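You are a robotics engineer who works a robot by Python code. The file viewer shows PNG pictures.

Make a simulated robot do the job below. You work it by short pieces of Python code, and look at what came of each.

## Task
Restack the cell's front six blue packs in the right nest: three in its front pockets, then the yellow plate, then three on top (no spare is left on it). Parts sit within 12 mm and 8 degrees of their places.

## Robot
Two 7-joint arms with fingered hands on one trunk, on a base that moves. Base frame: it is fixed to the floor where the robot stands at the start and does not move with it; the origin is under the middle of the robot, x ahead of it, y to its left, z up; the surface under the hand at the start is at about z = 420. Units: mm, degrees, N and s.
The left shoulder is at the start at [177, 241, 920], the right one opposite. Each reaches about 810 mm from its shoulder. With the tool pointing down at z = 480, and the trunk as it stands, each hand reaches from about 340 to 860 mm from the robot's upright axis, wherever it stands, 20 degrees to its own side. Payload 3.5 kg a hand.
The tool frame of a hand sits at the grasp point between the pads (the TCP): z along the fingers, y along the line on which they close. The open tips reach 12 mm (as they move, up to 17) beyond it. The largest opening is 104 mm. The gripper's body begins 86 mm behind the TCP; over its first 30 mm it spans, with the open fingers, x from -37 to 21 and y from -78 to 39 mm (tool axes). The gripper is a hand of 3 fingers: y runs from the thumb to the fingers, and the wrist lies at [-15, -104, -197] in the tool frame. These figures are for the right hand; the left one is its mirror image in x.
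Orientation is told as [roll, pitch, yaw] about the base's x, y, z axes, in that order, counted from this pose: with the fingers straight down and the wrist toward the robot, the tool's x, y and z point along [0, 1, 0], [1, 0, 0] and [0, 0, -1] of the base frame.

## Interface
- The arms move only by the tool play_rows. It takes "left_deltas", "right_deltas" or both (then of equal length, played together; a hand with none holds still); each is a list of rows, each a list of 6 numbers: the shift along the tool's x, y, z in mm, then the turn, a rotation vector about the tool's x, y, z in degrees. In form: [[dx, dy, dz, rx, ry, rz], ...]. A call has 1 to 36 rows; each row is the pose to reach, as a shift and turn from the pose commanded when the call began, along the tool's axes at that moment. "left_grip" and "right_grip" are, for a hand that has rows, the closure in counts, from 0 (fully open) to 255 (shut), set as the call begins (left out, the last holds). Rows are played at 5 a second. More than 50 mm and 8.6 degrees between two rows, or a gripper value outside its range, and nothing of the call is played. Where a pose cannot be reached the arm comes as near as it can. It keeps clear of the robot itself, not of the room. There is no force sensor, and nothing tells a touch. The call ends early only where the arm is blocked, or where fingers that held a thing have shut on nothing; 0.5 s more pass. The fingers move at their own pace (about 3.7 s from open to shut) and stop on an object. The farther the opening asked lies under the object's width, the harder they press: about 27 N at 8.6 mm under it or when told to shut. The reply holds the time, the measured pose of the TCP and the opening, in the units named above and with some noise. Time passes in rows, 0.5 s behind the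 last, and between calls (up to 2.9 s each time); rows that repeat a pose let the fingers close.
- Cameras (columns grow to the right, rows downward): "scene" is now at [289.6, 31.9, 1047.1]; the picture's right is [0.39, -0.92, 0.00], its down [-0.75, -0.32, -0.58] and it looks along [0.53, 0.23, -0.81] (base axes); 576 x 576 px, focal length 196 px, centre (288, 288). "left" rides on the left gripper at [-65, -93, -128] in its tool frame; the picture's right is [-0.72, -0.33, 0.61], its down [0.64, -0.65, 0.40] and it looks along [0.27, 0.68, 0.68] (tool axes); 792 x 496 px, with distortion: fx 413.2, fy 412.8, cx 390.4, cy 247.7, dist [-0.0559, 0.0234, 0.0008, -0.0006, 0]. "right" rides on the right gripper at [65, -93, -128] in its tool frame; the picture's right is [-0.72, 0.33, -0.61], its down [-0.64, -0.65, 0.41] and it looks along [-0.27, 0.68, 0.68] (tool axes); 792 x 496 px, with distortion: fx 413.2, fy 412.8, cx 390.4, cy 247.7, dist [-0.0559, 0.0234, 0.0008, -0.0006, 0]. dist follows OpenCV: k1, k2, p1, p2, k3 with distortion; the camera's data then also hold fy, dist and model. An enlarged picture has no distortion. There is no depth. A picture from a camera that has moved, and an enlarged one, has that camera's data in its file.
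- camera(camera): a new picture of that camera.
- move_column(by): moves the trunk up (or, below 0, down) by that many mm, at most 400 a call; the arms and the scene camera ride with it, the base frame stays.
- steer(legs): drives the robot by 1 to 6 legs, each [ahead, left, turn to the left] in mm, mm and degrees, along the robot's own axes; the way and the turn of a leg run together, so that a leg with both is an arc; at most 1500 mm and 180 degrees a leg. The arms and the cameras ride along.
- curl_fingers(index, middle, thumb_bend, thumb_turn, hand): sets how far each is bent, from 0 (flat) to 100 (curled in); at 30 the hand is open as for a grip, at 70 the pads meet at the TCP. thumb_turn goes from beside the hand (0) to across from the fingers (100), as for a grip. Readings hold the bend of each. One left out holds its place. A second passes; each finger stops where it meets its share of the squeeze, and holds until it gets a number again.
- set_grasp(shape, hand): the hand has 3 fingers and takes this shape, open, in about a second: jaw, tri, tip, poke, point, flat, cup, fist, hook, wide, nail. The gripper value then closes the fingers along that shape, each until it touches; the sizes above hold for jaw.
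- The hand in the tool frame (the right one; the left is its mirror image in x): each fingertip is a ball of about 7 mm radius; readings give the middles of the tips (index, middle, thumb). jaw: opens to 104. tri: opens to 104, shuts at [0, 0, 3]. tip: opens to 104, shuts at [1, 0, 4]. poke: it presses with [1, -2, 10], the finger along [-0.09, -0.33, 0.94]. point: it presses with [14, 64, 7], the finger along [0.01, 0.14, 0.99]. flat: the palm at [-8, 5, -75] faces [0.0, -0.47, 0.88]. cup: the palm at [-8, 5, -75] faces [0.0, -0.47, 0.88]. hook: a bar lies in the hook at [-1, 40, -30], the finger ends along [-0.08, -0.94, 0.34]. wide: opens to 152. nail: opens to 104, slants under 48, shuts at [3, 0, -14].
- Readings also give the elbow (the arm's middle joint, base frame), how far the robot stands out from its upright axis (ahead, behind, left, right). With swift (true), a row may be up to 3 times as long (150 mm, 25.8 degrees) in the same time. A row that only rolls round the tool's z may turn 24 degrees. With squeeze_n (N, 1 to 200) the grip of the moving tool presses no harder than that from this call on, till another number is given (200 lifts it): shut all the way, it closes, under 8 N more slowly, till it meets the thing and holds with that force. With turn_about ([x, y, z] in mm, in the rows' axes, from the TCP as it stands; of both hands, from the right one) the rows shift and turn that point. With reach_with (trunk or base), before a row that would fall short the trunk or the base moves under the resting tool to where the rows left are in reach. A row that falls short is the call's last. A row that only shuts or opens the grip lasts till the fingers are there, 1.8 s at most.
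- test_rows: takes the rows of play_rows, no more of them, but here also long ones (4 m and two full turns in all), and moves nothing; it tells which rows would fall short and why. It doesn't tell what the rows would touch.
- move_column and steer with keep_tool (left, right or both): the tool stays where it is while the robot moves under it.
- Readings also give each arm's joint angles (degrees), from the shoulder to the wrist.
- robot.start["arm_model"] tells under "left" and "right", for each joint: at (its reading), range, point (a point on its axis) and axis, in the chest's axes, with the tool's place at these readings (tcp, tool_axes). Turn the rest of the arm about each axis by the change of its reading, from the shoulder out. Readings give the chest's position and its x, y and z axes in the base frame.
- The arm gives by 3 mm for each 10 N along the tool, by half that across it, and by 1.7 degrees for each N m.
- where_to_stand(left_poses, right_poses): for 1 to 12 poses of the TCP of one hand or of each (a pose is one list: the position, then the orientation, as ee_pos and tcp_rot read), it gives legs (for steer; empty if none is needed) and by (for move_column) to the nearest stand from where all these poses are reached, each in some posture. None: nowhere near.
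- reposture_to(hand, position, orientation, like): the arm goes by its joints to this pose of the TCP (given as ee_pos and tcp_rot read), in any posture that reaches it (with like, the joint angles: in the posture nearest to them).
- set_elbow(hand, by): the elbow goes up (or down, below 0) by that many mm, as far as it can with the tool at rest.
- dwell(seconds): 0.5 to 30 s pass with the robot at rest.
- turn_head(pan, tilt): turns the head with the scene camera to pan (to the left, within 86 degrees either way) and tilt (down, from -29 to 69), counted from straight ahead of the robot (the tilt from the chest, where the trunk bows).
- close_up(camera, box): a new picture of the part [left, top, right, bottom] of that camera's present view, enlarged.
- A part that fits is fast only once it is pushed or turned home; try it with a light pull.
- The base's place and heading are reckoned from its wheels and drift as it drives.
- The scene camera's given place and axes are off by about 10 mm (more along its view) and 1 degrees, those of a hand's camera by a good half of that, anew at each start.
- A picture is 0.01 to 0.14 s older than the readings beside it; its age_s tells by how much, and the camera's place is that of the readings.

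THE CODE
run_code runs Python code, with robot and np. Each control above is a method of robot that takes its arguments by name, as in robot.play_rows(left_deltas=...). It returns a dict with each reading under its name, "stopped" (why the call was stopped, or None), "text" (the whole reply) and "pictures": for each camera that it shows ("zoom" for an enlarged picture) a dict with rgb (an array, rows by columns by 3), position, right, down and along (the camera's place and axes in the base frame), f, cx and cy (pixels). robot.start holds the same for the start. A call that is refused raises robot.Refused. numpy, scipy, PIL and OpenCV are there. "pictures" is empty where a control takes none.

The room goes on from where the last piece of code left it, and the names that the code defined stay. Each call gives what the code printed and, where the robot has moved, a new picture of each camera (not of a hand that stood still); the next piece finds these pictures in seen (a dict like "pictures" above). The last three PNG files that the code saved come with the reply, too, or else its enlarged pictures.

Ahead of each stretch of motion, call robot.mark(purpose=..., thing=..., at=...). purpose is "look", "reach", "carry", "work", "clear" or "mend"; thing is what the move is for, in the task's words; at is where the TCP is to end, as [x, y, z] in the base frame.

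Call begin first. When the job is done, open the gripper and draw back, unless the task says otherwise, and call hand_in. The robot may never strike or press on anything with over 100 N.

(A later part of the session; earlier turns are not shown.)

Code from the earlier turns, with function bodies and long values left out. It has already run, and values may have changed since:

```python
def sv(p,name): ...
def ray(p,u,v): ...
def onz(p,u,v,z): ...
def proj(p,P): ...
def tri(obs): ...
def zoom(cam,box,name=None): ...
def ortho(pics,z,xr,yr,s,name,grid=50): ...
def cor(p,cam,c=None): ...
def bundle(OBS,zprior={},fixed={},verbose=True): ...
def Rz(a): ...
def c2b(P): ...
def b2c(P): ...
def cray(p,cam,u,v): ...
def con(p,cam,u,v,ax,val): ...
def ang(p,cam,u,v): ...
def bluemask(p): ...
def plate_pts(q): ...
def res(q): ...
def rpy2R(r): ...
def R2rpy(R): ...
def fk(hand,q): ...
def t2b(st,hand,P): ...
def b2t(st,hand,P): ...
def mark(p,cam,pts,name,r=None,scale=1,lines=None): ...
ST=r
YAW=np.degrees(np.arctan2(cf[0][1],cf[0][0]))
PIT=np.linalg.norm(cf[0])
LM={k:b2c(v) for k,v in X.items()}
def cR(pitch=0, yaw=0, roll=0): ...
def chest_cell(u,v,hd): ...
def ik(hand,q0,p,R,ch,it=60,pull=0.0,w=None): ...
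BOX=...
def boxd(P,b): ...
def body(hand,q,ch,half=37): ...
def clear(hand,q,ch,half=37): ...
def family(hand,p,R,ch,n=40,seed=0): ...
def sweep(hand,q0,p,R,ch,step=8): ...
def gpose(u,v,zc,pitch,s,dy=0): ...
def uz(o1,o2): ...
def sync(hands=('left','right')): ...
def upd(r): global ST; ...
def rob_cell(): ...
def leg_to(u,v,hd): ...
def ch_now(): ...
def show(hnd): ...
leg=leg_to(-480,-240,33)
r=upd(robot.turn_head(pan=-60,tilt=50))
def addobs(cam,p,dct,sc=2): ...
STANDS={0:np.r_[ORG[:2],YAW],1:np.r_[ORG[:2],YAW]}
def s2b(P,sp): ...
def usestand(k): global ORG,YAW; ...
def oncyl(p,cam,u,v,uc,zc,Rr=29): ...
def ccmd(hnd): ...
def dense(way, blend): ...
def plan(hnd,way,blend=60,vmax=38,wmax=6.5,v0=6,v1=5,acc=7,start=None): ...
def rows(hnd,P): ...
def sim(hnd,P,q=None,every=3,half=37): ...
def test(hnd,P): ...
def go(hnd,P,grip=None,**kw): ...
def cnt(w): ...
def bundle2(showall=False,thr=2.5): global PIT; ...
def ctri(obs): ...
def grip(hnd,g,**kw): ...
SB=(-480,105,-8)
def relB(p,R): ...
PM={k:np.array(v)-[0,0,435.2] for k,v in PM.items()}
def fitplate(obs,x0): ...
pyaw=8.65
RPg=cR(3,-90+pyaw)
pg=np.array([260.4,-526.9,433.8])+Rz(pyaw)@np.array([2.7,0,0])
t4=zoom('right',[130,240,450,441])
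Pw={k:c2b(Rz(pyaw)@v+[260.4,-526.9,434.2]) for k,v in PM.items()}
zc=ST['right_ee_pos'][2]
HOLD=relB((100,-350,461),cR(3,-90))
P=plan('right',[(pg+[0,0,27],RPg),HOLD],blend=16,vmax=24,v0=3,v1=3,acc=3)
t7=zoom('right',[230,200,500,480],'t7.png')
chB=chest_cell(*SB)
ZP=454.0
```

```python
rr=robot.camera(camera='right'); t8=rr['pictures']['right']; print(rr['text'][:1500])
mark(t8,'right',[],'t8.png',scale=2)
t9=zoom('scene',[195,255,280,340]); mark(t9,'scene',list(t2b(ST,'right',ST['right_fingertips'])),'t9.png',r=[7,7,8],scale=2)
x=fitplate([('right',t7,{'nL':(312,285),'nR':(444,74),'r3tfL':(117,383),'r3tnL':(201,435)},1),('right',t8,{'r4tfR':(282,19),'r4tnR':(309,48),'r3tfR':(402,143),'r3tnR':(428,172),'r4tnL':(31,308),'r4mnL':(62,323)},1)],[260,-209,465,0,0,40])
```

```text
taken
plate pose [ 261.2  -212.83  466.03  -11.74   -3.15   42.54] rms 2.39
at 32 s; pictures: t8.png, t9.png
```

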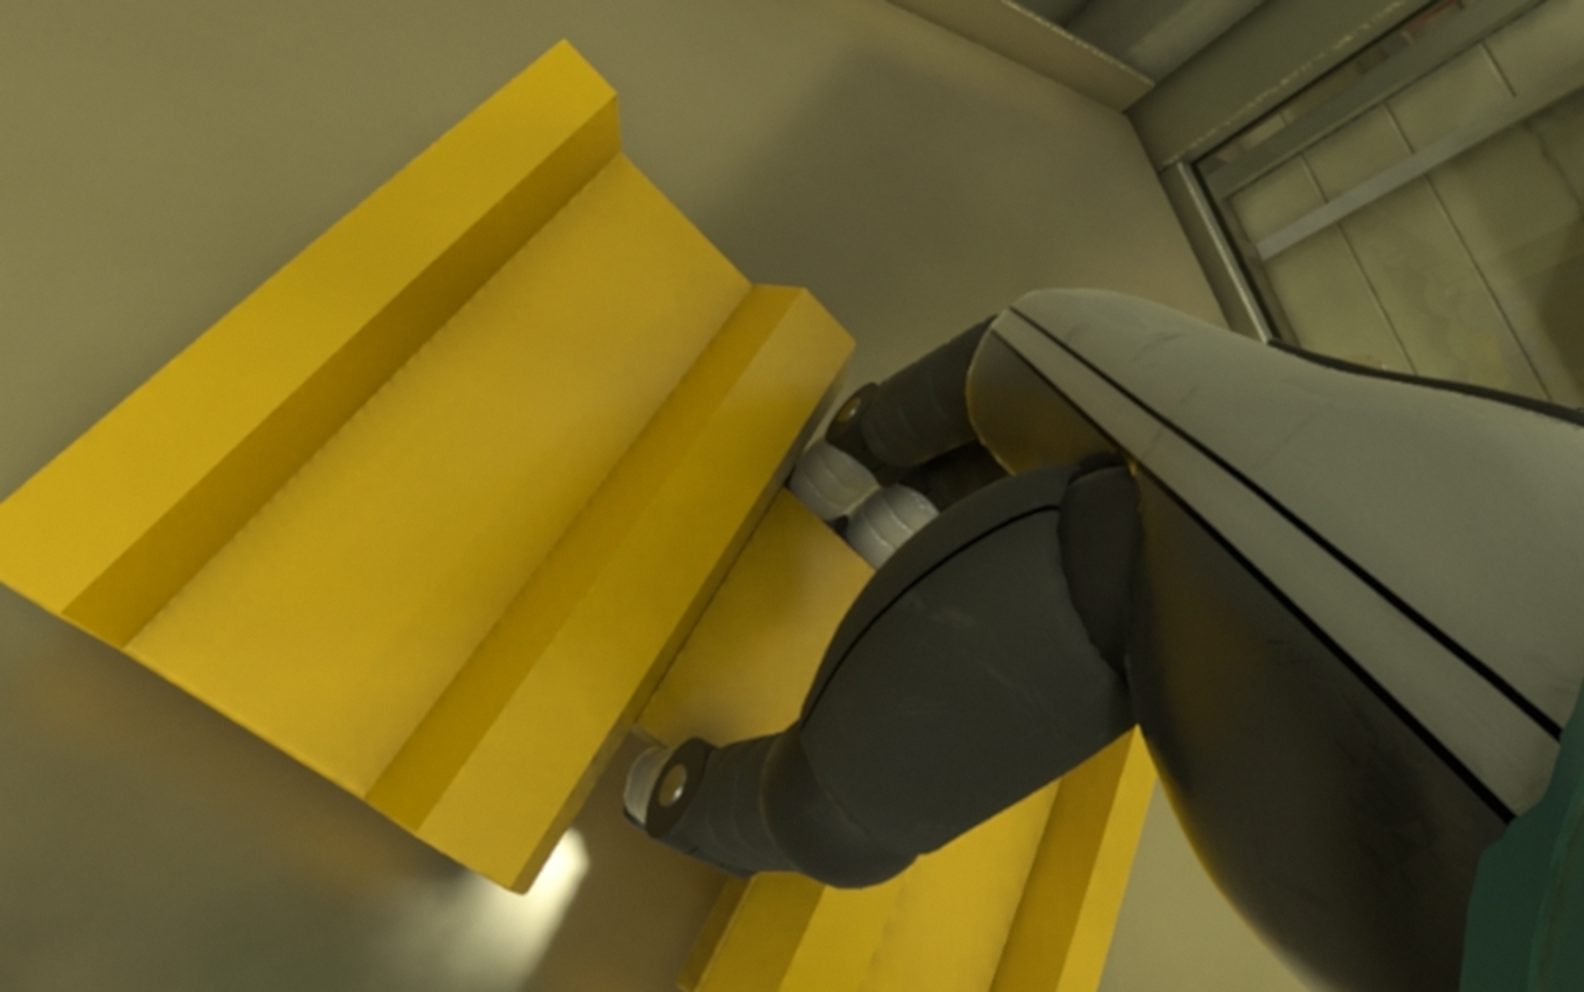

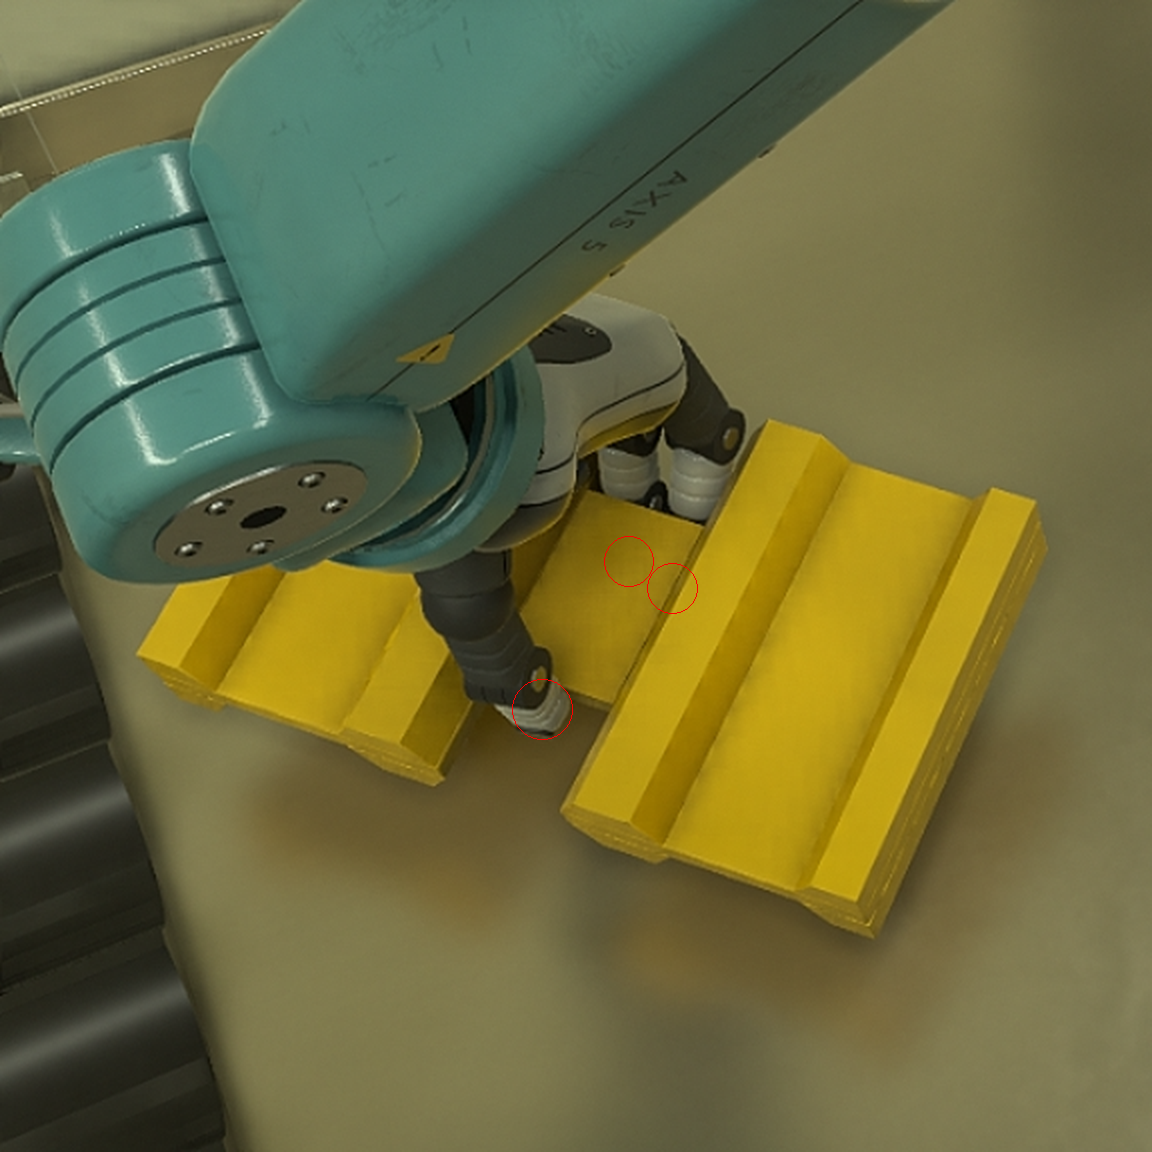

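```python
def sim(hnd,P,q=None,every=3,half=37,ch=None):
    q=np.array(ST[hnd+'_joint angles'] if q is None else q,float); ch=ch or ch_now(); mn={}; me=0
    for i,(p,R) in enumerate(P):
        q,er=ik(hnd,q,p,R,ch); cl,pts=clear(hnd,q,ch,half); me=max(me,er)
        for k,v in cl.items(): mn[k]=min(mn.get(k,1e9),round(v))
        if (every and i%every==0) or i==len(P)-1: print(i,p.round(),q.round(),'elb',pts[3].round(),'er',round(me,3),min(cl,key=cl.get),round(min(cl.values())))
    print('   min clearance',{k:v for k,v in mn.items() if v<60}); return q
def up(G,dz,du=0): return (G[0]+[du,0,dz],G[1])
for q0 in ([142,66,-121,88,80,-51,36],[134,67,-109,88,77,-55,35]):
    print('START',q0); q=q0; cur=(np.array([4*PIT,446,745.]),cR(0))
    for nm,G in [('P5',gpose(4*PIT,446,ZP,0,12)),('B1',gpose(1,0,ZP,30,12)),('P4',gpose(3*PIT,448,ZP,22,7)),('B2',gpose(PIT,0,ZP,22,7)),('P3',gpose(2*PIT,444,ZP,22,7)),('B3',gpose(2*PIT,0,ZP,22,7)),('P2',gpose(PIT,442,ZP,22,7)),('T1',gpose(1,0,520,28,7)),('P1',gpose(0,448,ZP,30,12)),('T2',gpose(PIT,0,520,22,12)),('P6',gpose(5*PIT,446,ZP,-16,8)),('T3',gpose(2*PIT,0,520,22,8))]:
        P=plan('left',([up(cur,60,10)] if nm!='P5' else [])+[up(G,60,10),G],start=cur); print(nm,end=' '); q=sim('left',P,q,0,ch=chB); cur=G
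```

```text
START [142, 66, -121, 88, 80, -51, 36]
P5 13 [268. 444. 471.] [ 103.   50. -124.   65.   55.  -17.   63.] elb [-39. 506. 855.] er 0.0 fore 89
   min clearance {}
B1 22 [ 10.  -2. 469.] [  99.    2. -114.   82.   68.  -65.   98.] elb [ 12. 262. 821.] er 0.0 wrist 8
   min clearance {'wrist': 8, 'fore': 35, 'cam': 16, 'cable': 33, 'flange': 31, 'palm': 46, 'thumb': 12}
P4 21 [206. 446. 465.] [ 101.   50. -115.   62.   92.  -39.   23.] elb [-40. 505. 852.] er 0.0 fore 97
   min clearance {'wrist': 10, 'fore': 39, 'cam': 17, 'cable': 34, 'flange': 32, 'palm': 47, 'thumb': 14}
B2 20 [ 72.  -2. 465.] [ 100.    0. -116.   74.   63.  -62.   96.] elb [ 11. 254. 825.] er 0.0 wrist 38
   min clearance {'wrist': 38, 'fore': 58, 'cam': 53}
P3 20 [139. 442. 465.] [ 109.   60. -127.   84.   76.  -34.   44.] elb [-69. 543. 880.] er 0.0 fore 82
   min clearance {'wrist': 40, 'cam': 54}
B3 20 [139.  -2. 465.] [ 100.   -4. -116.   54.   74.  -57.   79.] elb [  5. 232. 823.] er 0.0 fore 87
   min clearance {}
P2 20 [ 72. 440. 465.] [ 113.   68. -135.  100.   58.  -35.   61.] elb [-102.  571.  893.] er 0.0 wrist 40
   min clearance {'wrist': 40, 'fore': 45, 'cam': 53}
T1 20 [  7.  -2. 531.] [ 110.    3. -115.   92.   72.  -67.  105.] elb [ 26. 266. 873.] er 0.0 thumb 9
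   min clearance {'wrist': 39, 'fore': 49, 'cam': 14, 'cable': 55, 'flange': 23, 'palm': 39, 'thumb': 9}
P1 20 [  9. 446. 469.] [ 116.   73. -138.  107.   63.  -40.   55.] elb [-127.  586.  898.] er 0.0 wrist 10
   min clearance {'wrist': 10, 'fore': 24, 'cam': 15, 'cable': 32, 'flange': 25, 'palm': 40, 'thumb': 10}
T2 20 [ 73.  -2. 536.] [ 112.    2. -116.   84.   71.  -65.   98.] elb [ 26. 263. 882.] er 0.0 cam 61
   min clearance {'wrist': 12, 'fore': 29, 'cam': 16, 'cable': 33, 'flange': 31, 'palm': 46, 'thumb': 13}
P6 22 [332. 444. 466.] [  87.   44. -103.   49.   -1.  -10.  105.] elb [-42. 480. 800.] er 0.0 fore 49
   min clearance {'fore': 49}
T3 21 [139.  -2. 532.] [ 113.   -2. -121.   66.   83.  -57.   83.] elb [ 22. 241. 887.] er 0.0 wrist 121
   min clearance {'fore': 55}
START [134, 67, -109, 88, 77, -55, 35]
P5 13 [268. 444. 471.] [  99.   52. -115.   65.   56.  -19.   57.] elb [-47. 511. 845.] er 0.0 fore 81
   min clearance {}
B1 22 [ 10.  -2. 469.] [  96.    3. -109.   82.   64.  -69.   96.] elb [  7. 270. 804.] er 0.0 wrist 8
   min clearance {'wrist': 8, 'fore': 34, 'cam': 16, 'cable': 33, 'flange': 31, 'palm': 46, 'thumb': 12}
P4 21 [206. 446. 465.] [  97.   51. -108.   62.   88.  -41.   23.] elb [-45. 508. 843.] er 0.0 fore 90
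   min clearance {'wrist': 10, 'fore': 37, 'cam': 17, 'cable': 34, 'flange': 32, 'palm': 47, 'thumb': 14}
B2 20 [ 72.  -2. 465.] [  97.    2. -110.   74.   59.  -66.   94.] elb [  7. 262. 809.] er 0.0 wrist 38
   min clearance {'wrist': 38, 'fore': 55, 'cam': 53}
P3 20 [139. 442. 465.] [ 102.   62. -117.   84.   74.  -38.   42.] elb [-78. 548. 868.] er 0.0 fore 75
   min clearance {'wrist': 40, 'fore': 59, 'cam': 54}
B3 20 [139.  -2. 465.] [  97.   -3. -110.   54.   68.  -60.   77.] elb [  2. 237. 811.] er 0.0 fore 82
   min clearance {}
P2 20 [ 72. 440. 465.] [ 105.   70. -124.  100.   58.  -38.   57.] elb [-114.  576.  881.] er 0.0 fore 41
   min clearance {'wrist': 41, 'fore': 41, 'cam': 53}
T1 20 [  7.  -2. 531.] [ 105.    5. -109.   92.   68.  -73.  102.] elb [ 23. 276. 850.] er 0.0 thumb 9
   min clearance {'wrist': 39, 'fore': 45, 'cam': 14, 'cable': 55, 'flange': 23, 'palm': 39, 'thumb': 9}
P1 20 [  9. 446. 469.] [ 107.   76. -127.  107.   63.  -43.   53.] elb [-138.  590.  887.] er 0.0 wrist 10
   min clearance {'wrist': 10, 'fore': 22, 'cam': 15, 'cable': 32, 'flange': 25, 'palm': 40, 'thumb': 10}
T2 20 [ 73.  -2. 536.] [ 107.    4. -109.   84.   66.  -70.   96.] elb [ 25. 273. 860.] er 0.0 cam 61
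   min clearance {'wrist': 13, 'fore': 26, 'cam': 16, 'cable': 33, 'flange': 31, 'palm': 46, 'thumb': 13}
P6 22 [332. 444. 466.] [ 85.  45. -99.  49.   4. -10.  97.] elb [-46. 482. 796.] er 0.0 fore 45
   min clearance {'fore': 45, 'upper': 59}
T3 21 [139.  -2. 532.] [ 109.   -0. -114.   66.   76.  -62.   82.] elb [ 22. 251. 869.] er 0.0 wrist 121
   min clearance {'fore': 50}
at 32 s; pictures: none, as the robot has not moved
```

```python
RDY=relB((4*PIT,446,750),cR(0)); like=[137,67,-112,88,78,-54,35]
qe,er=ik('left',like,*RDY,ch_now()); print(RDY[0],qe,er)
qs=np.array(ST['left_joint angles']); mn=1e9
for t in np.linspace(0,1,11):
    q=qs+(qe-qs)*t; cl,pts=clear('left',q,ch_now(),60); cp,ca=ch_now(); print((ca@fk('left',q)[0]+cp).round(),pts[3].round(),round(min(cl.values()))); mn=min(mn,min(cl.values()))
assert mn>40
robot.mark(purpose='reach',thing='blue pack',at=c2b([4*PIT,446,471]).round().tolist())
r=upd(robot.reposture_to(hand='left',position=c2b(RDY[0]).round(1).tolist(),orientation=R2rpy(Rz(YAW)@RDY[1]).round(2).tolist(),like=qe.round(1).tolist())); sync(['left']); show('left'); show('right')
assert not r['stopped'] and ST['left_ee_pos'][2]>740 and ST['left_elbow'][2]>850 and ST['right_width']>25
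leg=leg_to(SB[0]-4,SB[1],SB[2]); print(leg)
r=upd(robot.steer(legs=[leg])); sync(); print(rob_cell()); show('left'); show('right')
```

```text
[-127.79824113  505.16511043  750.        ] [ 136.46013107   66.04254106 -112.35119929   86.91982901   78.61097558
  -54.43976525   33.88110418] 1.870657402974537e-06
[-463.  343.  678.] [-736.   95.  805.] 343
[-365.  332.  652.] [-694.  135.  747.] 249
[-268.  309.  650.] [-641.  179.  711.] 151
[-186.  280.  663.] [-584.  223.  700.] 68
[-124.  252.  678.] [-531.  265.  711.] 37
[-82. 236. 686.] [-487.  300.  741.] 64
[-58. 244. 688.] [-457.  328.  783.] 66
[-49. 281. 690.] [-442.  347.  832.] 56
[-55. 343. 700.] [-442.  357.  881.] 39
[-81. 422. 720.] [-456.  360.  925.] 26
[-128.  505.  750.] [-481.  356.  959.] 61
Traceback (most recent call last):
  File "code38", line 7, in <module>
    assert mn>40
           ^^^^^
AssertionError
at 32 s; pictures: none, as the robot has not moved
```

```python
for tgt,pt in [((4*PIT,446,800),0),((200,446,790),0),((200,446,790),-15),((180,470,780),-20),((4*PIT,446,780),-15)]:
    RDY=relB(tgt,cR(pt)); qe,er=ik('left',like,*RDY,ch_now()); mn=[]
    for t in np.linspace(0,1,21):
        q=qs+(qe-qs)*t; cl,pts=clear('left',q,ch_now(),60); mn.append(round(min(cl.values())))
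    print(tgt,pt,qe.round(),round(er,4),min(mn))
    sim('left',plan('left',[((4*PIT,446,540),cR(0)),gpose(4*PIT,446,ZP,0,12)],start=(np.array(tgt,float),cR(pt))),qe,0,ch=chB)
```

```text
(np.float64(268.189827406334), 446, 800) 0 [ 141.   65. -110.   85.   82.  -61.   31.] 0.0001 44
14 [268. 444. 471.] [ 100.   51. -119.   65.   55.  -18.   59.] elb [-44. 509. 849.] er 0.0 fore 84
   min clearance {}
(200, 446, 790) 0 [ 146.   77. -111.  104.   76.  -66.   38.] 0.0 55
14 [268. 444. 471.] [ 101.   51. -121.   65.   55.  -18.   61.] elb [-42. 508. 852.] er 0.0 fore 86
   min clearance {}
(200, 446, 790) -15 [ 144.   87. -112.  117.   58.  -55.   49.] 0.0 70
14 [268. 444. 471.] [ 103.   50. -124.   65.   55.  -17.   63.] elb [-39. 506. 855.] er 0.0 fore 89
   min clearance {}
(180, 470, 780) -20 [ 142.   96. -112.  122.   51.  -50.   48.] 0.0 73
14 [268. 444. 471.] [ 104.   50. -127.   65.   54.  -16.   66.] elb [-36. 503. 859.] er 0.0 fore 92
   min clearance {}
(np.float64(268.189827406334), 446, 780) -15 [ 139.   75. -113.  100.   60.  -47.   47.] 0.0 42
14 [268. 444. 471.] [ 102.   51. -121.   65.   55.  -17.   61.] elb [-42. 508. 852.] er 0.0 fore 87
   min clearance {}
at 32 s; pictures: none, as the robot has not moved
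```

```python
RDY=relB((200,446,790),cR(-15)); qe,er=ik('left',[136,87,-104,117,58,-58,47],*RDY,ch_now()); print(qe.round(),er)
assert min(min(clear('left',qs+(qe-qs)*t,ch_now(),60)[0].values()) for t in np.linspace(0,1,21))>55
robot.mark(purpose='reach',thing='blue pack',at=c2b([4*PIT,446,471]).round().tolist())
r=upd(robot.reposture_to(hand='left',position=c2b(RDY[0]).round(1).tolist(),orientation=R2rpy(Rz(YAW)@RDY[1]).round(2).tolist(),like=qe.round(1).tolist())); sync(['left']); show('left'); show('right')
assert not r['stopped'] and ST['left_ee_pos'][2]>740 and ST['left_elbow'][2]>850 and ST['right_width']>25
leg=leg_to(SB[0]-4,SB[1],SB[2]); print(leg)
r=upd(robot.steer(legs=[leg])); sync(); print(rob_cell()); show('left'); show('right')
```

```text
[ 136.   87. -104.  117.   58.  -56.   48.] 6.072989375502714e-06
left t 37.5 cell [-179.3  461.5  789.7] [  0.1 -14.7  40.4] err [0. 0. 0.] w 103.7 bend [30.0, 30.0, 30.0, 97.0]
  tips [[-6.3, 58.5, 3.4], [11.2, 60.1, 4.3], [-0.5, -58.7, 1.1]] cell [[-131.5, 494.0, 801.2], [-141.5, 508.5, 800.8], [-222.0, 424.5, 773.7]]
  q [127.5, 86.6, -95.2, 116.6, 57.5, -55.8, 47.8] elbow [-581.  335.  925.] clear {'wrist': 322, 'fore': 362, 'upper': 413, 'cam': 261, 'cable': 307, 'flange': 272, 'palm': 212, 'thumb': 181, 'finger': 134} chest [111.7, 77.8, 928.6]
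right t 37.5 cell [ 262.8 -209.1  459.6] [ -0.2   3.3 -49.8] err [ 1.3  0.1 -1.4] w 36.5 bend [57.0, 59.0, 55.0, 100.0]
  tips [[5.5, 25.0, 2.6], [-10.8, 21.7, 4.4], [-0.8, -29.5, 2.9]] cell [[283.0, -224.5, 455.5], [268.4, -232.5, 454.0], [243.1, -187.0, 458.4]]
  q [100.8, 34.8, -118.1, 69.6, -120.1, 72.4, -45.1] elbow [  94. -343.  841.] clear {'wrist': 185, 'fore': 192, 'upper': 239, 'cam': 239, 'cable': 258, 'flange': 227, 'palm': 234, 'thumb': 261, 'finger': 248} chest [111.7, 77.8, 928.6]
[65.9, 346.4, -40.5]
[-487.39780692  102.62381984   -8.98002835]
left t 40.0 cell [200.5 429.5 790.1] [  0.1 -14.7  -1.2] err [0. 0. 0.] w 103.7 bend [30.0, 30.0, 30.0, 97.0]
  tips [[-6.3, 58.5, 3.4], [11.2, 60.1, 4.3], [-0.5, -58.7, 1.1]] cell [[257.8, 422.0, 801.6], [259.9, 439.5, 801.2], [144.0, 430.1, 774.1]]
  q [127.5, 86.6, -95.1, 116.6, 57.5, -55.9, 47.8] elbow [-183.  602.  928.] clear {'wrist': 237, 'fore': 216, 'upper': 223, 'cam': 224, 'cable': 252, 'flange': 233, 'palm': 242, 'thumb': 200, 'finger': 271} chest [96.2, 308.9, 929.0]
right t 40.0 cell [  88.5 -365.7  460.2] [  0.    3.3 -91.2] err [0. 0. 0.] w 36.2 bend [56.0, 59.0, 55.0, 100.0]
  tips [[5.8, 24.9, 3.9], [-10.8, 21.7, 4.4], [-0.8, -29.5, 2.9]] cell [[93.8, -390.4, 454.9], [77.3, -386.8, 454.6], [88.3, -336.0, 459.0]]
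  q [100.9, 34.8, -118.1, 69.6, -120.1, 72.4, -45.1] elbow [-127. -351.  837.] clear {'wrist': 141, 'fore': 155, 'upper': 233, 'cam': 236, 'cable': 244, 'flange': 185, 'palm': 220, 'thumb': 247, 'finger': 293} chest [96.2, 308.9, 929.0]
at 40 s; pictures: scene, right, left
```

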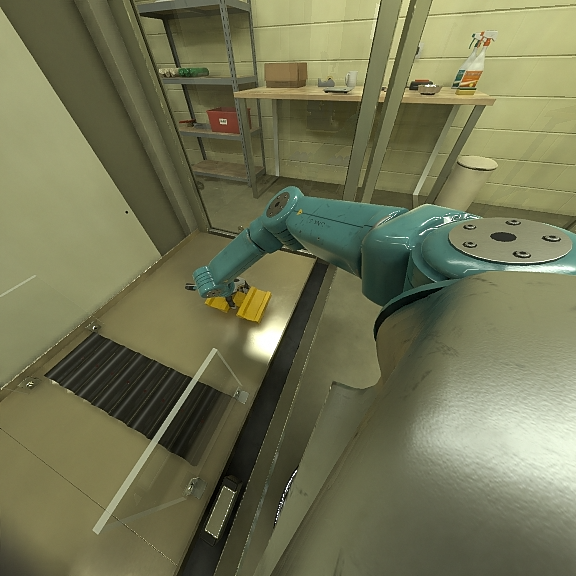

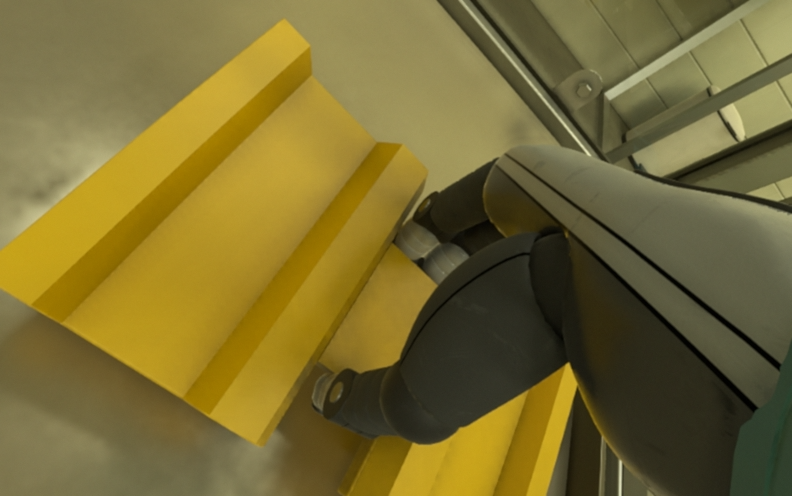

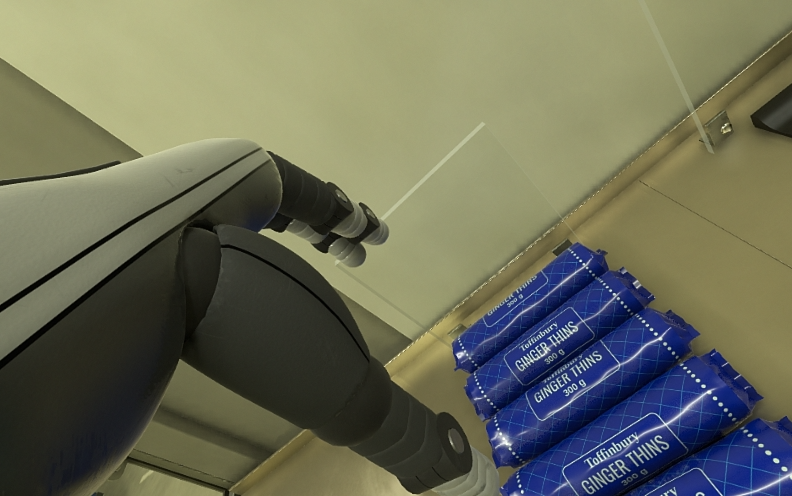

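```python
STANDS[2]=STANDS[1].copy()
FIXN=[k for k in LM if k[0] in 'dbwl' or k in ('n9L','n9R','n8L','n7L','n1L')]
u1=zoom('scene',[155,385,275,505]); u1['stand']=2
u2=zoom('left',[440,215,780,429]); u2['stand']=2
u2b=zoom('left',[660,70,792,153]); u2b['stand']=2
robot.mark(purpose='look',thing='blue packs and right nest',at=ST['left_ee_pos'])
r=upd(robot.turn_head(pan=25,tilt=55))
u3=zoom('scene',[290,290,420,420]); u3['stand']=2
mark(u1,'scene',[c2b(LM[k]) for k in FIXN],'u1.png',scale=2); mark(u2b,'left',[c2b(LM[k]) for k in FIXN if LM[k][0]>300],'u2.png',scale=1)
print({k:proj(cor(u3,'scene'),c2b(LM[k])).round().tolist() for k in FIXN})
```

```text
{'d1': [205.0, 322.0], 'd2': [217.0, 229.0], 'd3': [227.0, 147.0], 'd4': [237.0, 73.0], 'd5': [246.0, 7.0], 'd6': [253.0, -52.0], 'd7': [261.0, -106.0], 'd8': [267.0, -156.0], 'wTLf': [-0.0, 183.0], 'wTLn': [-6.0, 204.0], 'br1': [3.0, 400.0], 'br2': [43.0, 412.0], 'bb1': [160.0, -239.0], 'bb2': [186.0, -235.0], 'bb3': [361.0, -206.0], 'bb4': [392.0, -201.0], 'n9L': [195.0, -208.0], 'n9R': [359.0, -180.0], 'n8L': [186.0, -159.0], 'n7L': [176.0, -109.0], 'lb3': [-338.0, 298.0], 'lb4': [-303.0, 309.0], 'n1L': [81.0, 345.0], 'br3': [312.0, 493.0], 'br4': [358.0, 506.0], 'wTRf': [606.0, 337.0], 'wTRn': [603.0, 363.0], 'lb1': [-578.0, 227.0], 'lb2': [-547.0, 236.0], 'wLf': [-402.0, 82.0], 'wLn': [-413.0, 99.0]}
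at 42 s; pictures: scene, u1.png, u2.png
```

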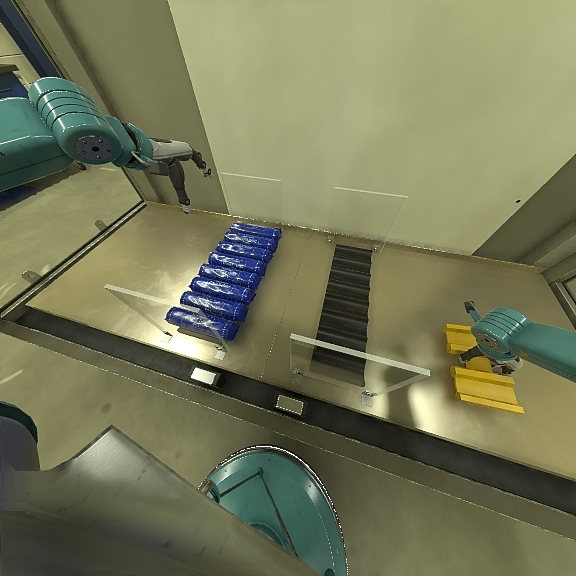

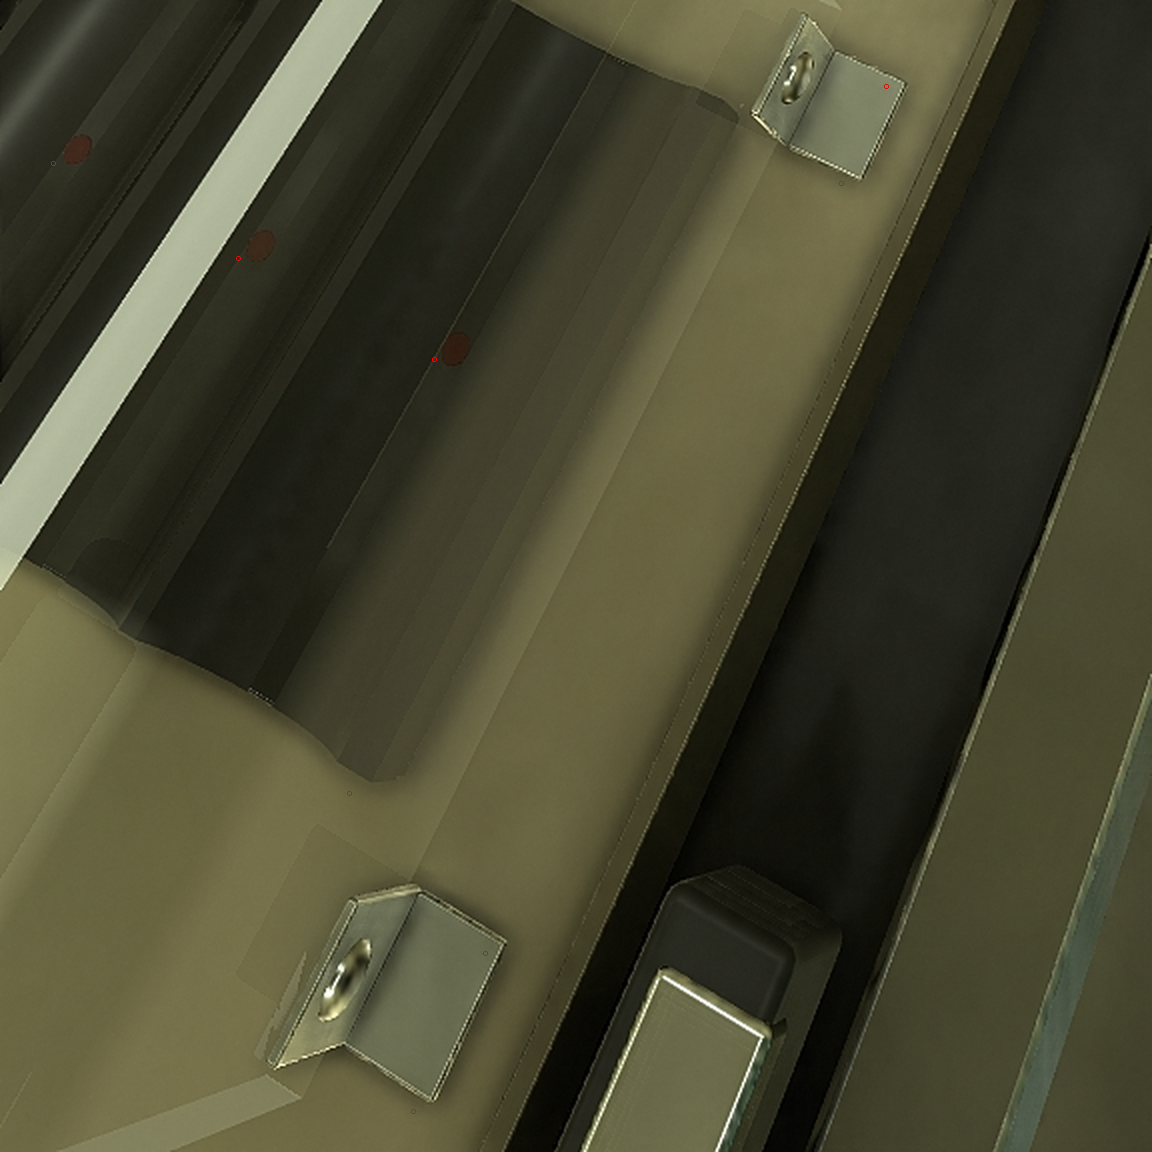

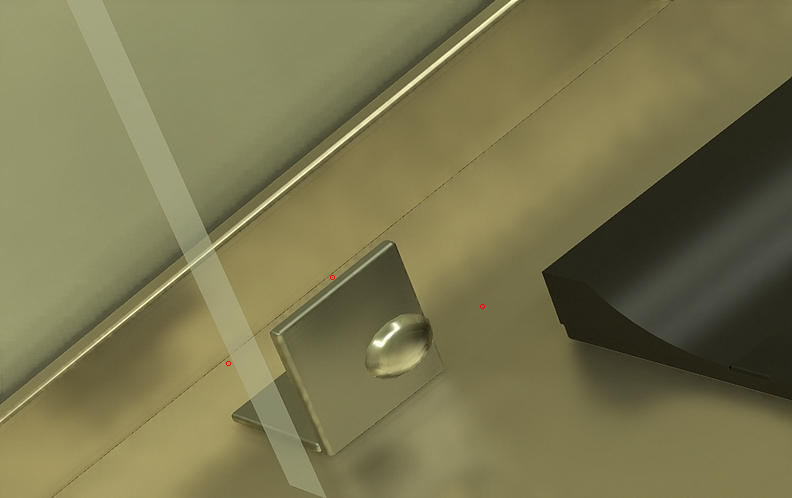

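```python
u3=zoom('scene',[285,290,435,440]); u4=zoom('scene',[305,225,401,321]); u5=zoom('scene',[150,265,260,375])
for p,n in ((u3,'u3.png'),(u4,'u4.png'),(u5,'u5.png')):
    p['stand']=2; mark(p,'scene',[c2b(LM[k]) for k in FIXN],n,scale=2)
```

```text
at 42 s; pictures: u3.png, u4.png, u5.png
```

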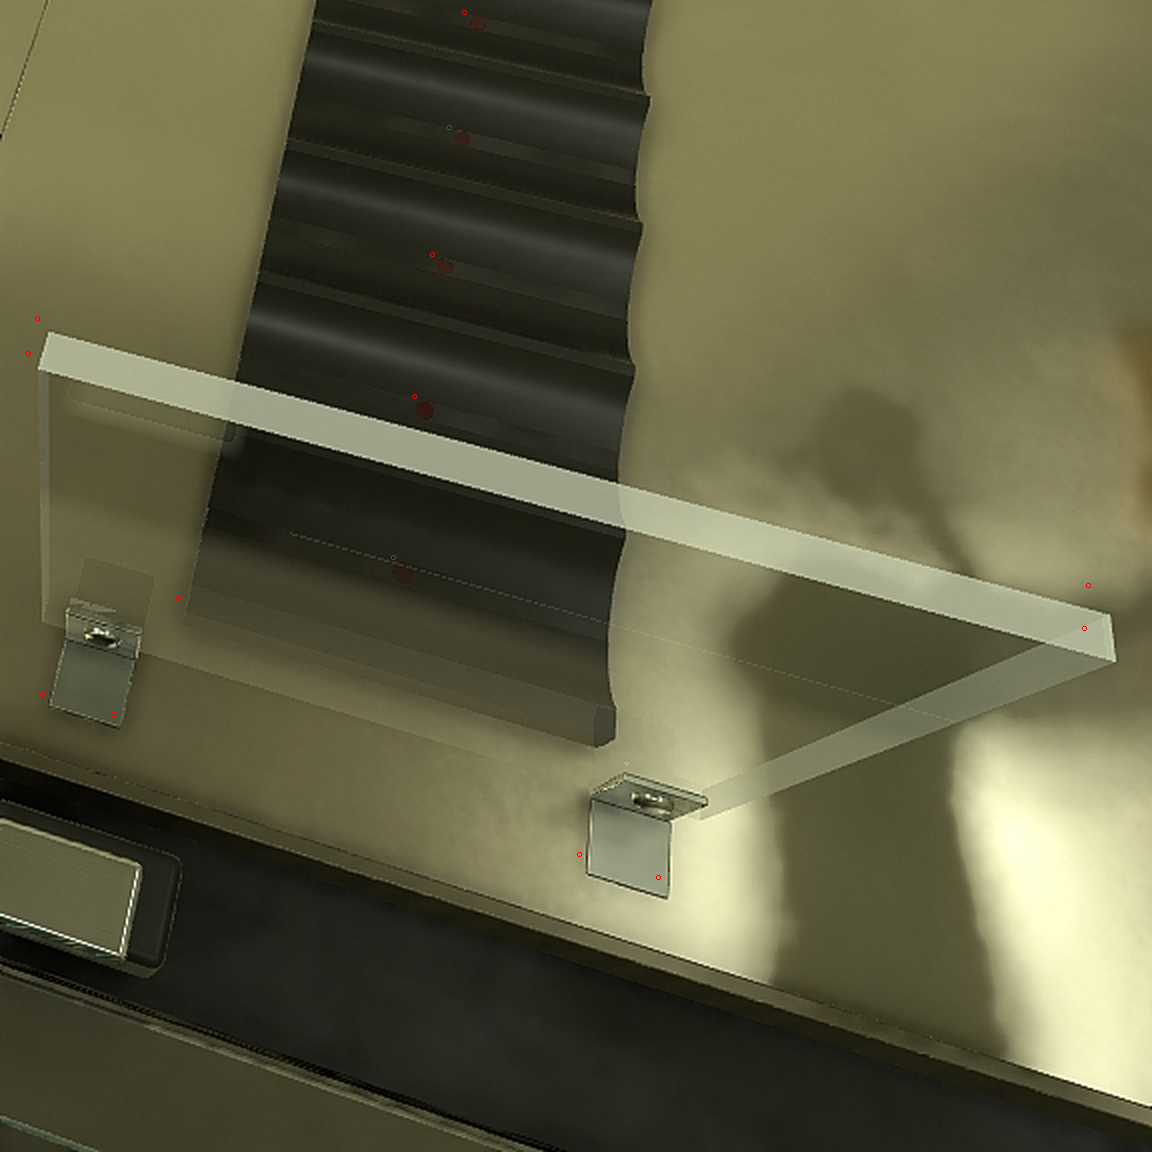

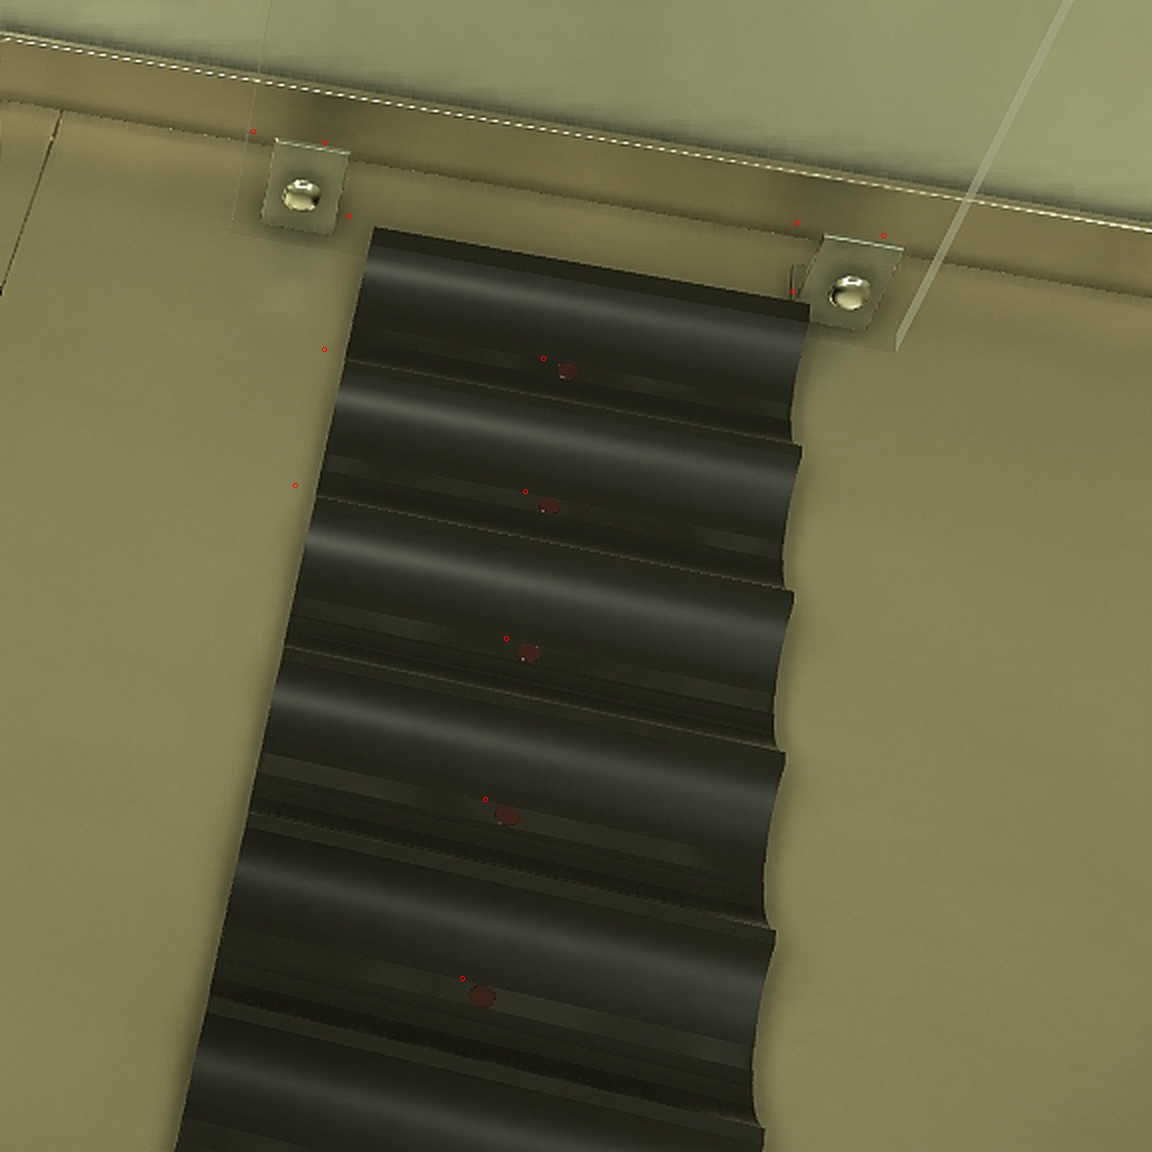

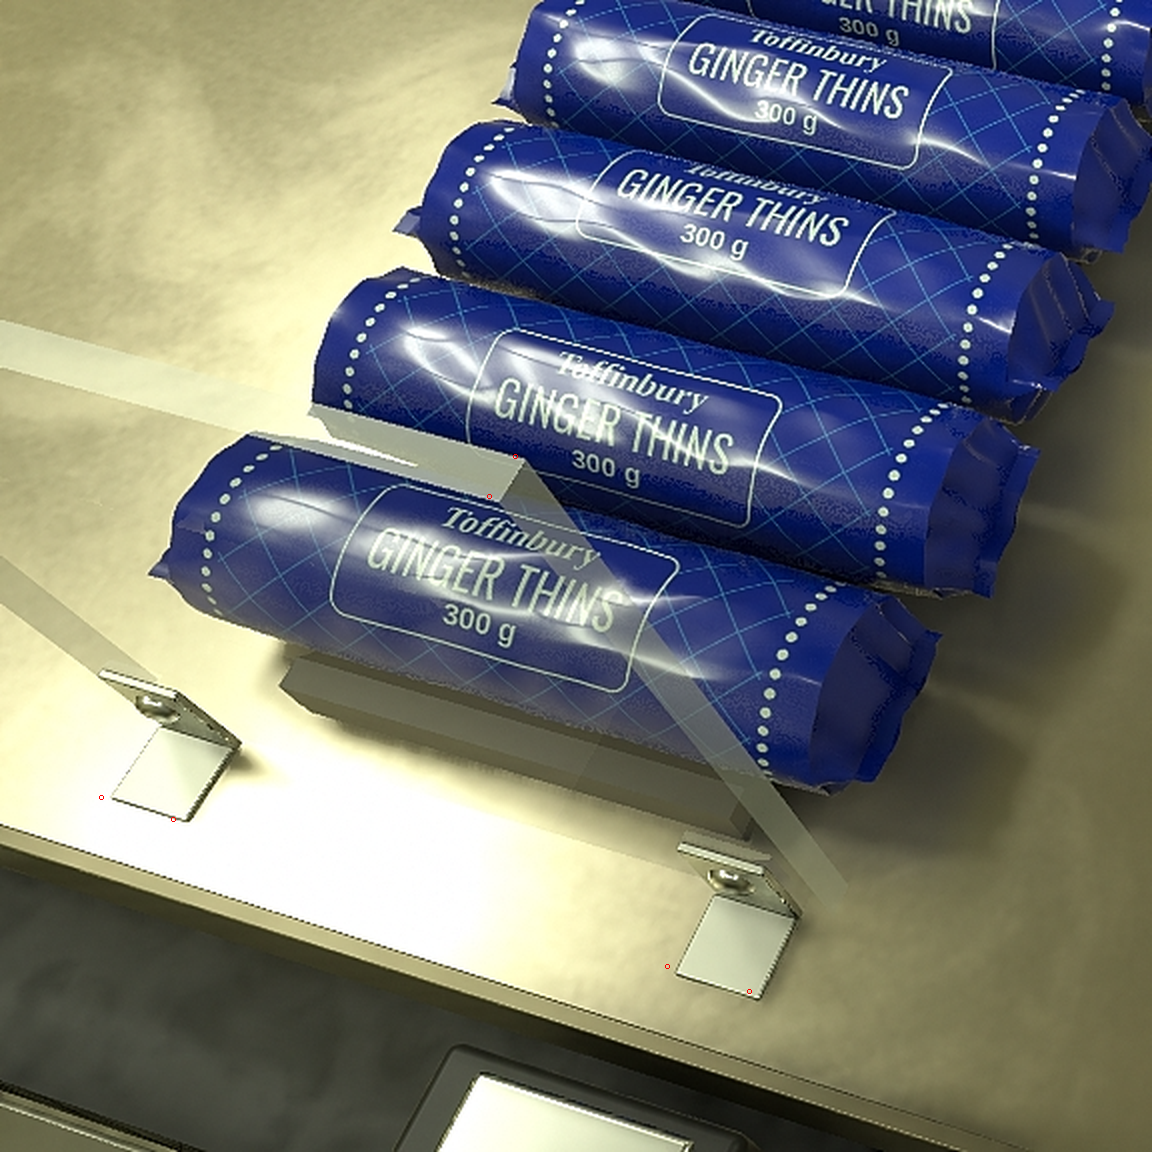

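```python
addobs('scene',u1,{'d1':(455,349),'d2':(261,246),'d3':(78,150),'br1':(432,1100),'br2':(506,942),'br3':(861,178),'br4':(905,82),'n1L':(371,782)})
addobs('left',u2b,{'bb1':(272,335),'bb2':(391,240),'n9L':(542,272)},1)
addobs('scene',u3,{'d1':(402,573),'d2':(425,410),'d3':(444,266),'d4':(461,139),'d5':(477,23),'wTLf':(48,332),'wTLn':(38,368),'wTRf':(1110,615),'wTRn':(1116,660),'br1':(48,707),'br2':(119,727),'br3':(586,874),'br4':(667,897)})
addobs('scene',u4,{'d4':(483,996),'d5':(507,816),'d6':(529,653),'d7':(549,506),'d8':(567,371),'bb1':(275,139),'bb2':(349,152),'bb3':(824,236),'bb4':(904,248),'n9L':(373,227),'n9R':(810,304)})
addobs('scene',u5,{'lb1':(112,797),'lb2':(185,821),'lb3':(676,974),'lb4':(759,999),'wLf':(525,458),'wLn':(498,501)})
bundle2(FIXN+['r1bnL','r3tfL']); print(rob_cell()); show('left'); show('right')
ZP=LM['d1'][2]+28.5
for k,(pa,pb) in enumerate([((229,485),(789,636)),((369,311),(901,457)),((473,167),(984,279)),((557,38),(1047,134))]):
    A_=oncyl(u5,'scene',pa[0]/2,pa[1]/2,k*PIT,ZP);B_=oncyl(u5,'scene',pb[0]/2,pb[1]/2,k*PIT,ZP); print(k+1,A_.round(1),B_.round(1),round((A_[1]+B_[1])/2,1))
print('P1 silhouettes',[round(ang(u5,'scene',u/2,v/2),2) for u,v in [(230,622),(300,645),(400,675),(600,733),(700,760),(290,446),(340,455),(400,465)]],cray(u5,'scene',0,0)[0])
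```

```text
cost 82.6 669 pit 66.88 {'scene': [5.49, 2.12, 12.08, 0.84, -0.5, 0.72], 'left': [-0.78, 0.39, 3.08, 0.23, -0.38, 0.19], 'right': [6.63, 0.58, -1.27, -0.03, 0.01, -0.64]} {0: [437.27, 264.56, 5.83], 1: [432.93, 270.73, 6.56], 2: [430.38, 266.64, 5.97]} shots max [0.7  0.33 0.35 0.06 0.07 0.05]
{'d1': [-0.0, 0.0, 426.9], 'd2': [66.9, -0.0, 426.9], 'd3': [133.7, -0.0, 426.9], 'd4': [200.6, -0.0, 426.9], 'd5': [267.5, -0.0, 426.9], 'd6': [334.4, 0.0, 426.9], 'd7': [401.2, 0.0, 426.9], 'd8': [468.1, 0.0, 426.9], 'wTLf': [-44.8, 129.8, 680.1], 'wTLn': [-54.6, 129.7, 680.1], 'br1': [-82.9, 119.2, 423.5], 'br2': [-82.6, 92.1, 423.7], 'bb1': [524.9, 119.5, 459.7], 'bb2': [524.0, 92.3, 460.6], 'bb3': [524.6, -76.3, 459.6], 'bb4': [523.5, -103.4, 461.0], 'n9L': [509.0, 77.8, 441.1], 'n9R': [508.3, -78.1, 441.9], 'n8L': [436.3, 77.3, 442.5], 'n7L': [370.2, 77.4, 441.7], 'lb3': [-82.6, 364.7, 423.7], 'lb4': [-82.7, 337.8, 423.7], 'n1L': [-40.5, 78.1, 441.0], 'br3': [-82.8, -76.5, 423.5], 'br4': [-82.6, -103.4, 423.6], 'wTRf': [-44.9, -114.2, 680.7], 'wTRn': [-54.7, -114.2, 680.5], 'lb1': [-82.6, 560.1, 423.7], 'lb2': [-82.7, 533.6, 423.8], 'wLf': [-44.7, 327.9, 679.5], 'wLn': [-54.5, 327.7, 679.7], 'r3tfL': [303.8, -552.3, 449.3], 'r1bnL': [156.7, -553.1, 420.7]}
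[-483.23695284  102.55689766   -8.56809679]
left t 42.0 cell [201.8 435.3 790.2] [  0.1 -14.7  -0.7] err [0.2 0.3 0.1] w 103.7 bend [30.0, 30.0, 30.0, 97.0]
  tips [[-6.3, 58.5, 3.4], [11.2, 60.1, 4.3], [-0.5, -58.7, 1.1]] cell [[259.1, 428.4, 801.7], [261.1, 445.9, 801.3], [145.3, 435.5, 774.2]]
  q [127.5, 86.6, -95.1, 116.6, 57.5, -55.9, 47.8] elbow [-184.  604.  928.] clear {'wrist': 237, 'fore': 216, 'upper': 224, 'cam': 225, 'cable': 253, 'flange': 234, 'palm': 243, 'thumb': 201, 'finger': 270} chest [96.2, 309.4, 929.0]
right t 42.0 cell [  96.6 -360.7  460.3] [  0.    3.3 -90.8] err [-0.1  0.3  0.1] w 36.8 bend [56.0, 60.0, 55.0, 100.0]
  tips [[6.9, 25.6, 4.6], [-10.2, 20.6, 2.6], [1.5, -29.5, 3.3]] cell [[103.2, -386.1, 454.2], [86.2, -381.0, 456.5], [98.5, -331.1, 458.7]]
  q [100.9, 34.8, -118.1, 69.6, -120.1, 72.4, -45.1] elbow [-119. -349.  837.] clear {'wrist': 142, 'fore': 153, 'upper': 228, 'cam': 239, 'cable': 247, 'flange': 185, 'palm': 220, 'thumb': 247, 'finger': 293} chest [96.2, 309.4, 929.0]
1 [  1.4 542.5 484.4] [  2.6 352.6 484.3] 447.6
2 [ 69.6 537.7 484.3] [ 66.5 346.5 484.4] 442.1
3 [131.4 537.2 484.3] [135.3 348.8 484.4] 443.0
4 [192.3 540.8 483.2] [197.5 352.4 484.3] 446.6
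P1 silhouettes [np.float64(15.26), np.float64(15.19), np.float64(15.16), np.float64(15.17), np.float64(15.22), np.float64(20.59), np.float64(20.72), np.float64(20.9)] [-188.74820016   89.26510994 1036.08166793]
at 42 s; pictures: none, as the robot has not moved
```

```python
ZP=455.3; VP={1:448,2:442,3:443.3,4:447.5,5:446,6:446}
BOX['wallR']=([-55,-115,420],[-44.8,130,680.5]); BOX['wallL']=([-55,327,420],[-44.8,572,680.5])
def gpose(u,v,zc,pitch,s,dy=0):
    R=cR(pitch); return np.array([u,v,zc])-R@np.array([1.3,dy,4+s]),R
G=gpose(4*PIT,VP[5],ZP,-4,9); print(G[0])
robot.mark(purpose='reach',thing='blue pack',at=c2b(G[0]).round().tolist())
P=plan('left',[up(G,110),up(G,40)],blend=60,vmax=42); print(len(P)); sim('left',P,every=0); test('left',P)
go('left',P,grip=121)
def cyl(uc,vc,zc,cam_c,Rr=29.3,half=95):
    o=cam_c[[0,2]]-[uc,zc]; dd=np.linalg.norm(o); a0=np.arctan2(o[1],o[0]); da=np.arccos(Rr/dd); L=[]
    for an in (a0-da,a0+da): L.append(c2b([[uc+Rr*np.cos(an),vc+t,zc+Rr*np.sin(an)] for t in np.linspace(-half,half,15)]))
    for t in (-half,half): L.append(c2b([[uc+Rr*np.cos(an),vc+t,zc+Rr*np.sin(an)] for an in np.linspace(a0-da,a0+da,30)]))
    return L
def look(packs,name='l.png',box=None,cam='left',scale=2,tips='left'):
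    p=robot.camera(camera=cam)['pictures'][cam] if box is None else zoom(cam,box); cc=b2c(cor(p,cam)['position']); L=[]
    for pk in packs: L+=cyl(*pk,cc)
    mark(p,cam,list(t2b(ST,tips,ST[tips+'_fingertips'])) if tips else [],name,r=[7,7,8],scale=scale,lines=L); return p
v1=look([(k*PIT,VP[k+1],ZP) for k in (3,4,5)])
v2=look([(k*PIT,VP[k+1],ZP) for k in (3,4,5)],'s.png',[185,205,285,305],'scene')
```

```text
[266.59472215 444.7        468.26833265]
14
13 [267. 445. 508.] [  98.   59. -108.   73.   46.  -23.   60.] elb [-72. 528. 856.] er 0.0 fore 86
   min clearance {}
every row is in reach
left fingertips at the last pose, as now bent (base frame): [[708.0, 737.0, 509.0], [707.0, 754.0, 508.0], [591.0, 730.0, 502.0]]
NOTE ["left joints allow a turn about the tool's z of: [10.0, -100.0]"]
left t 45.3 cell [267.  445.1 508.7] [-0.2 -4.5 -0.2] err [0.5 0.4 0.4] w 54.0 bend [49.0, 49.0, 50.0, 100.0]
  tips [[-5.8, 33.3, 4.3], [11.2, 32.7, 4.3], [0.2, -34.9, 3.4]] cell [[300.6, 439.2, 507.0], [300.0, 456.2, 506.9], [232.5, 445.4, 502.6]]
  q [97.4, 58.8, -107.1, 73.1, 45.5, -22.6, 60.9] elbow [-74. 527. 855.] clear {'wrist': 143, 'fore': 85, 'upper': 120, 'cam': 175, 'cable': 177, 'flange': 196, 'palm': 215, 'thumb': 264, 'finger': 188} chest [96.1, 309.4, 929.2]
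at 45 s; pictures: scene, left, l.png, s.png
```

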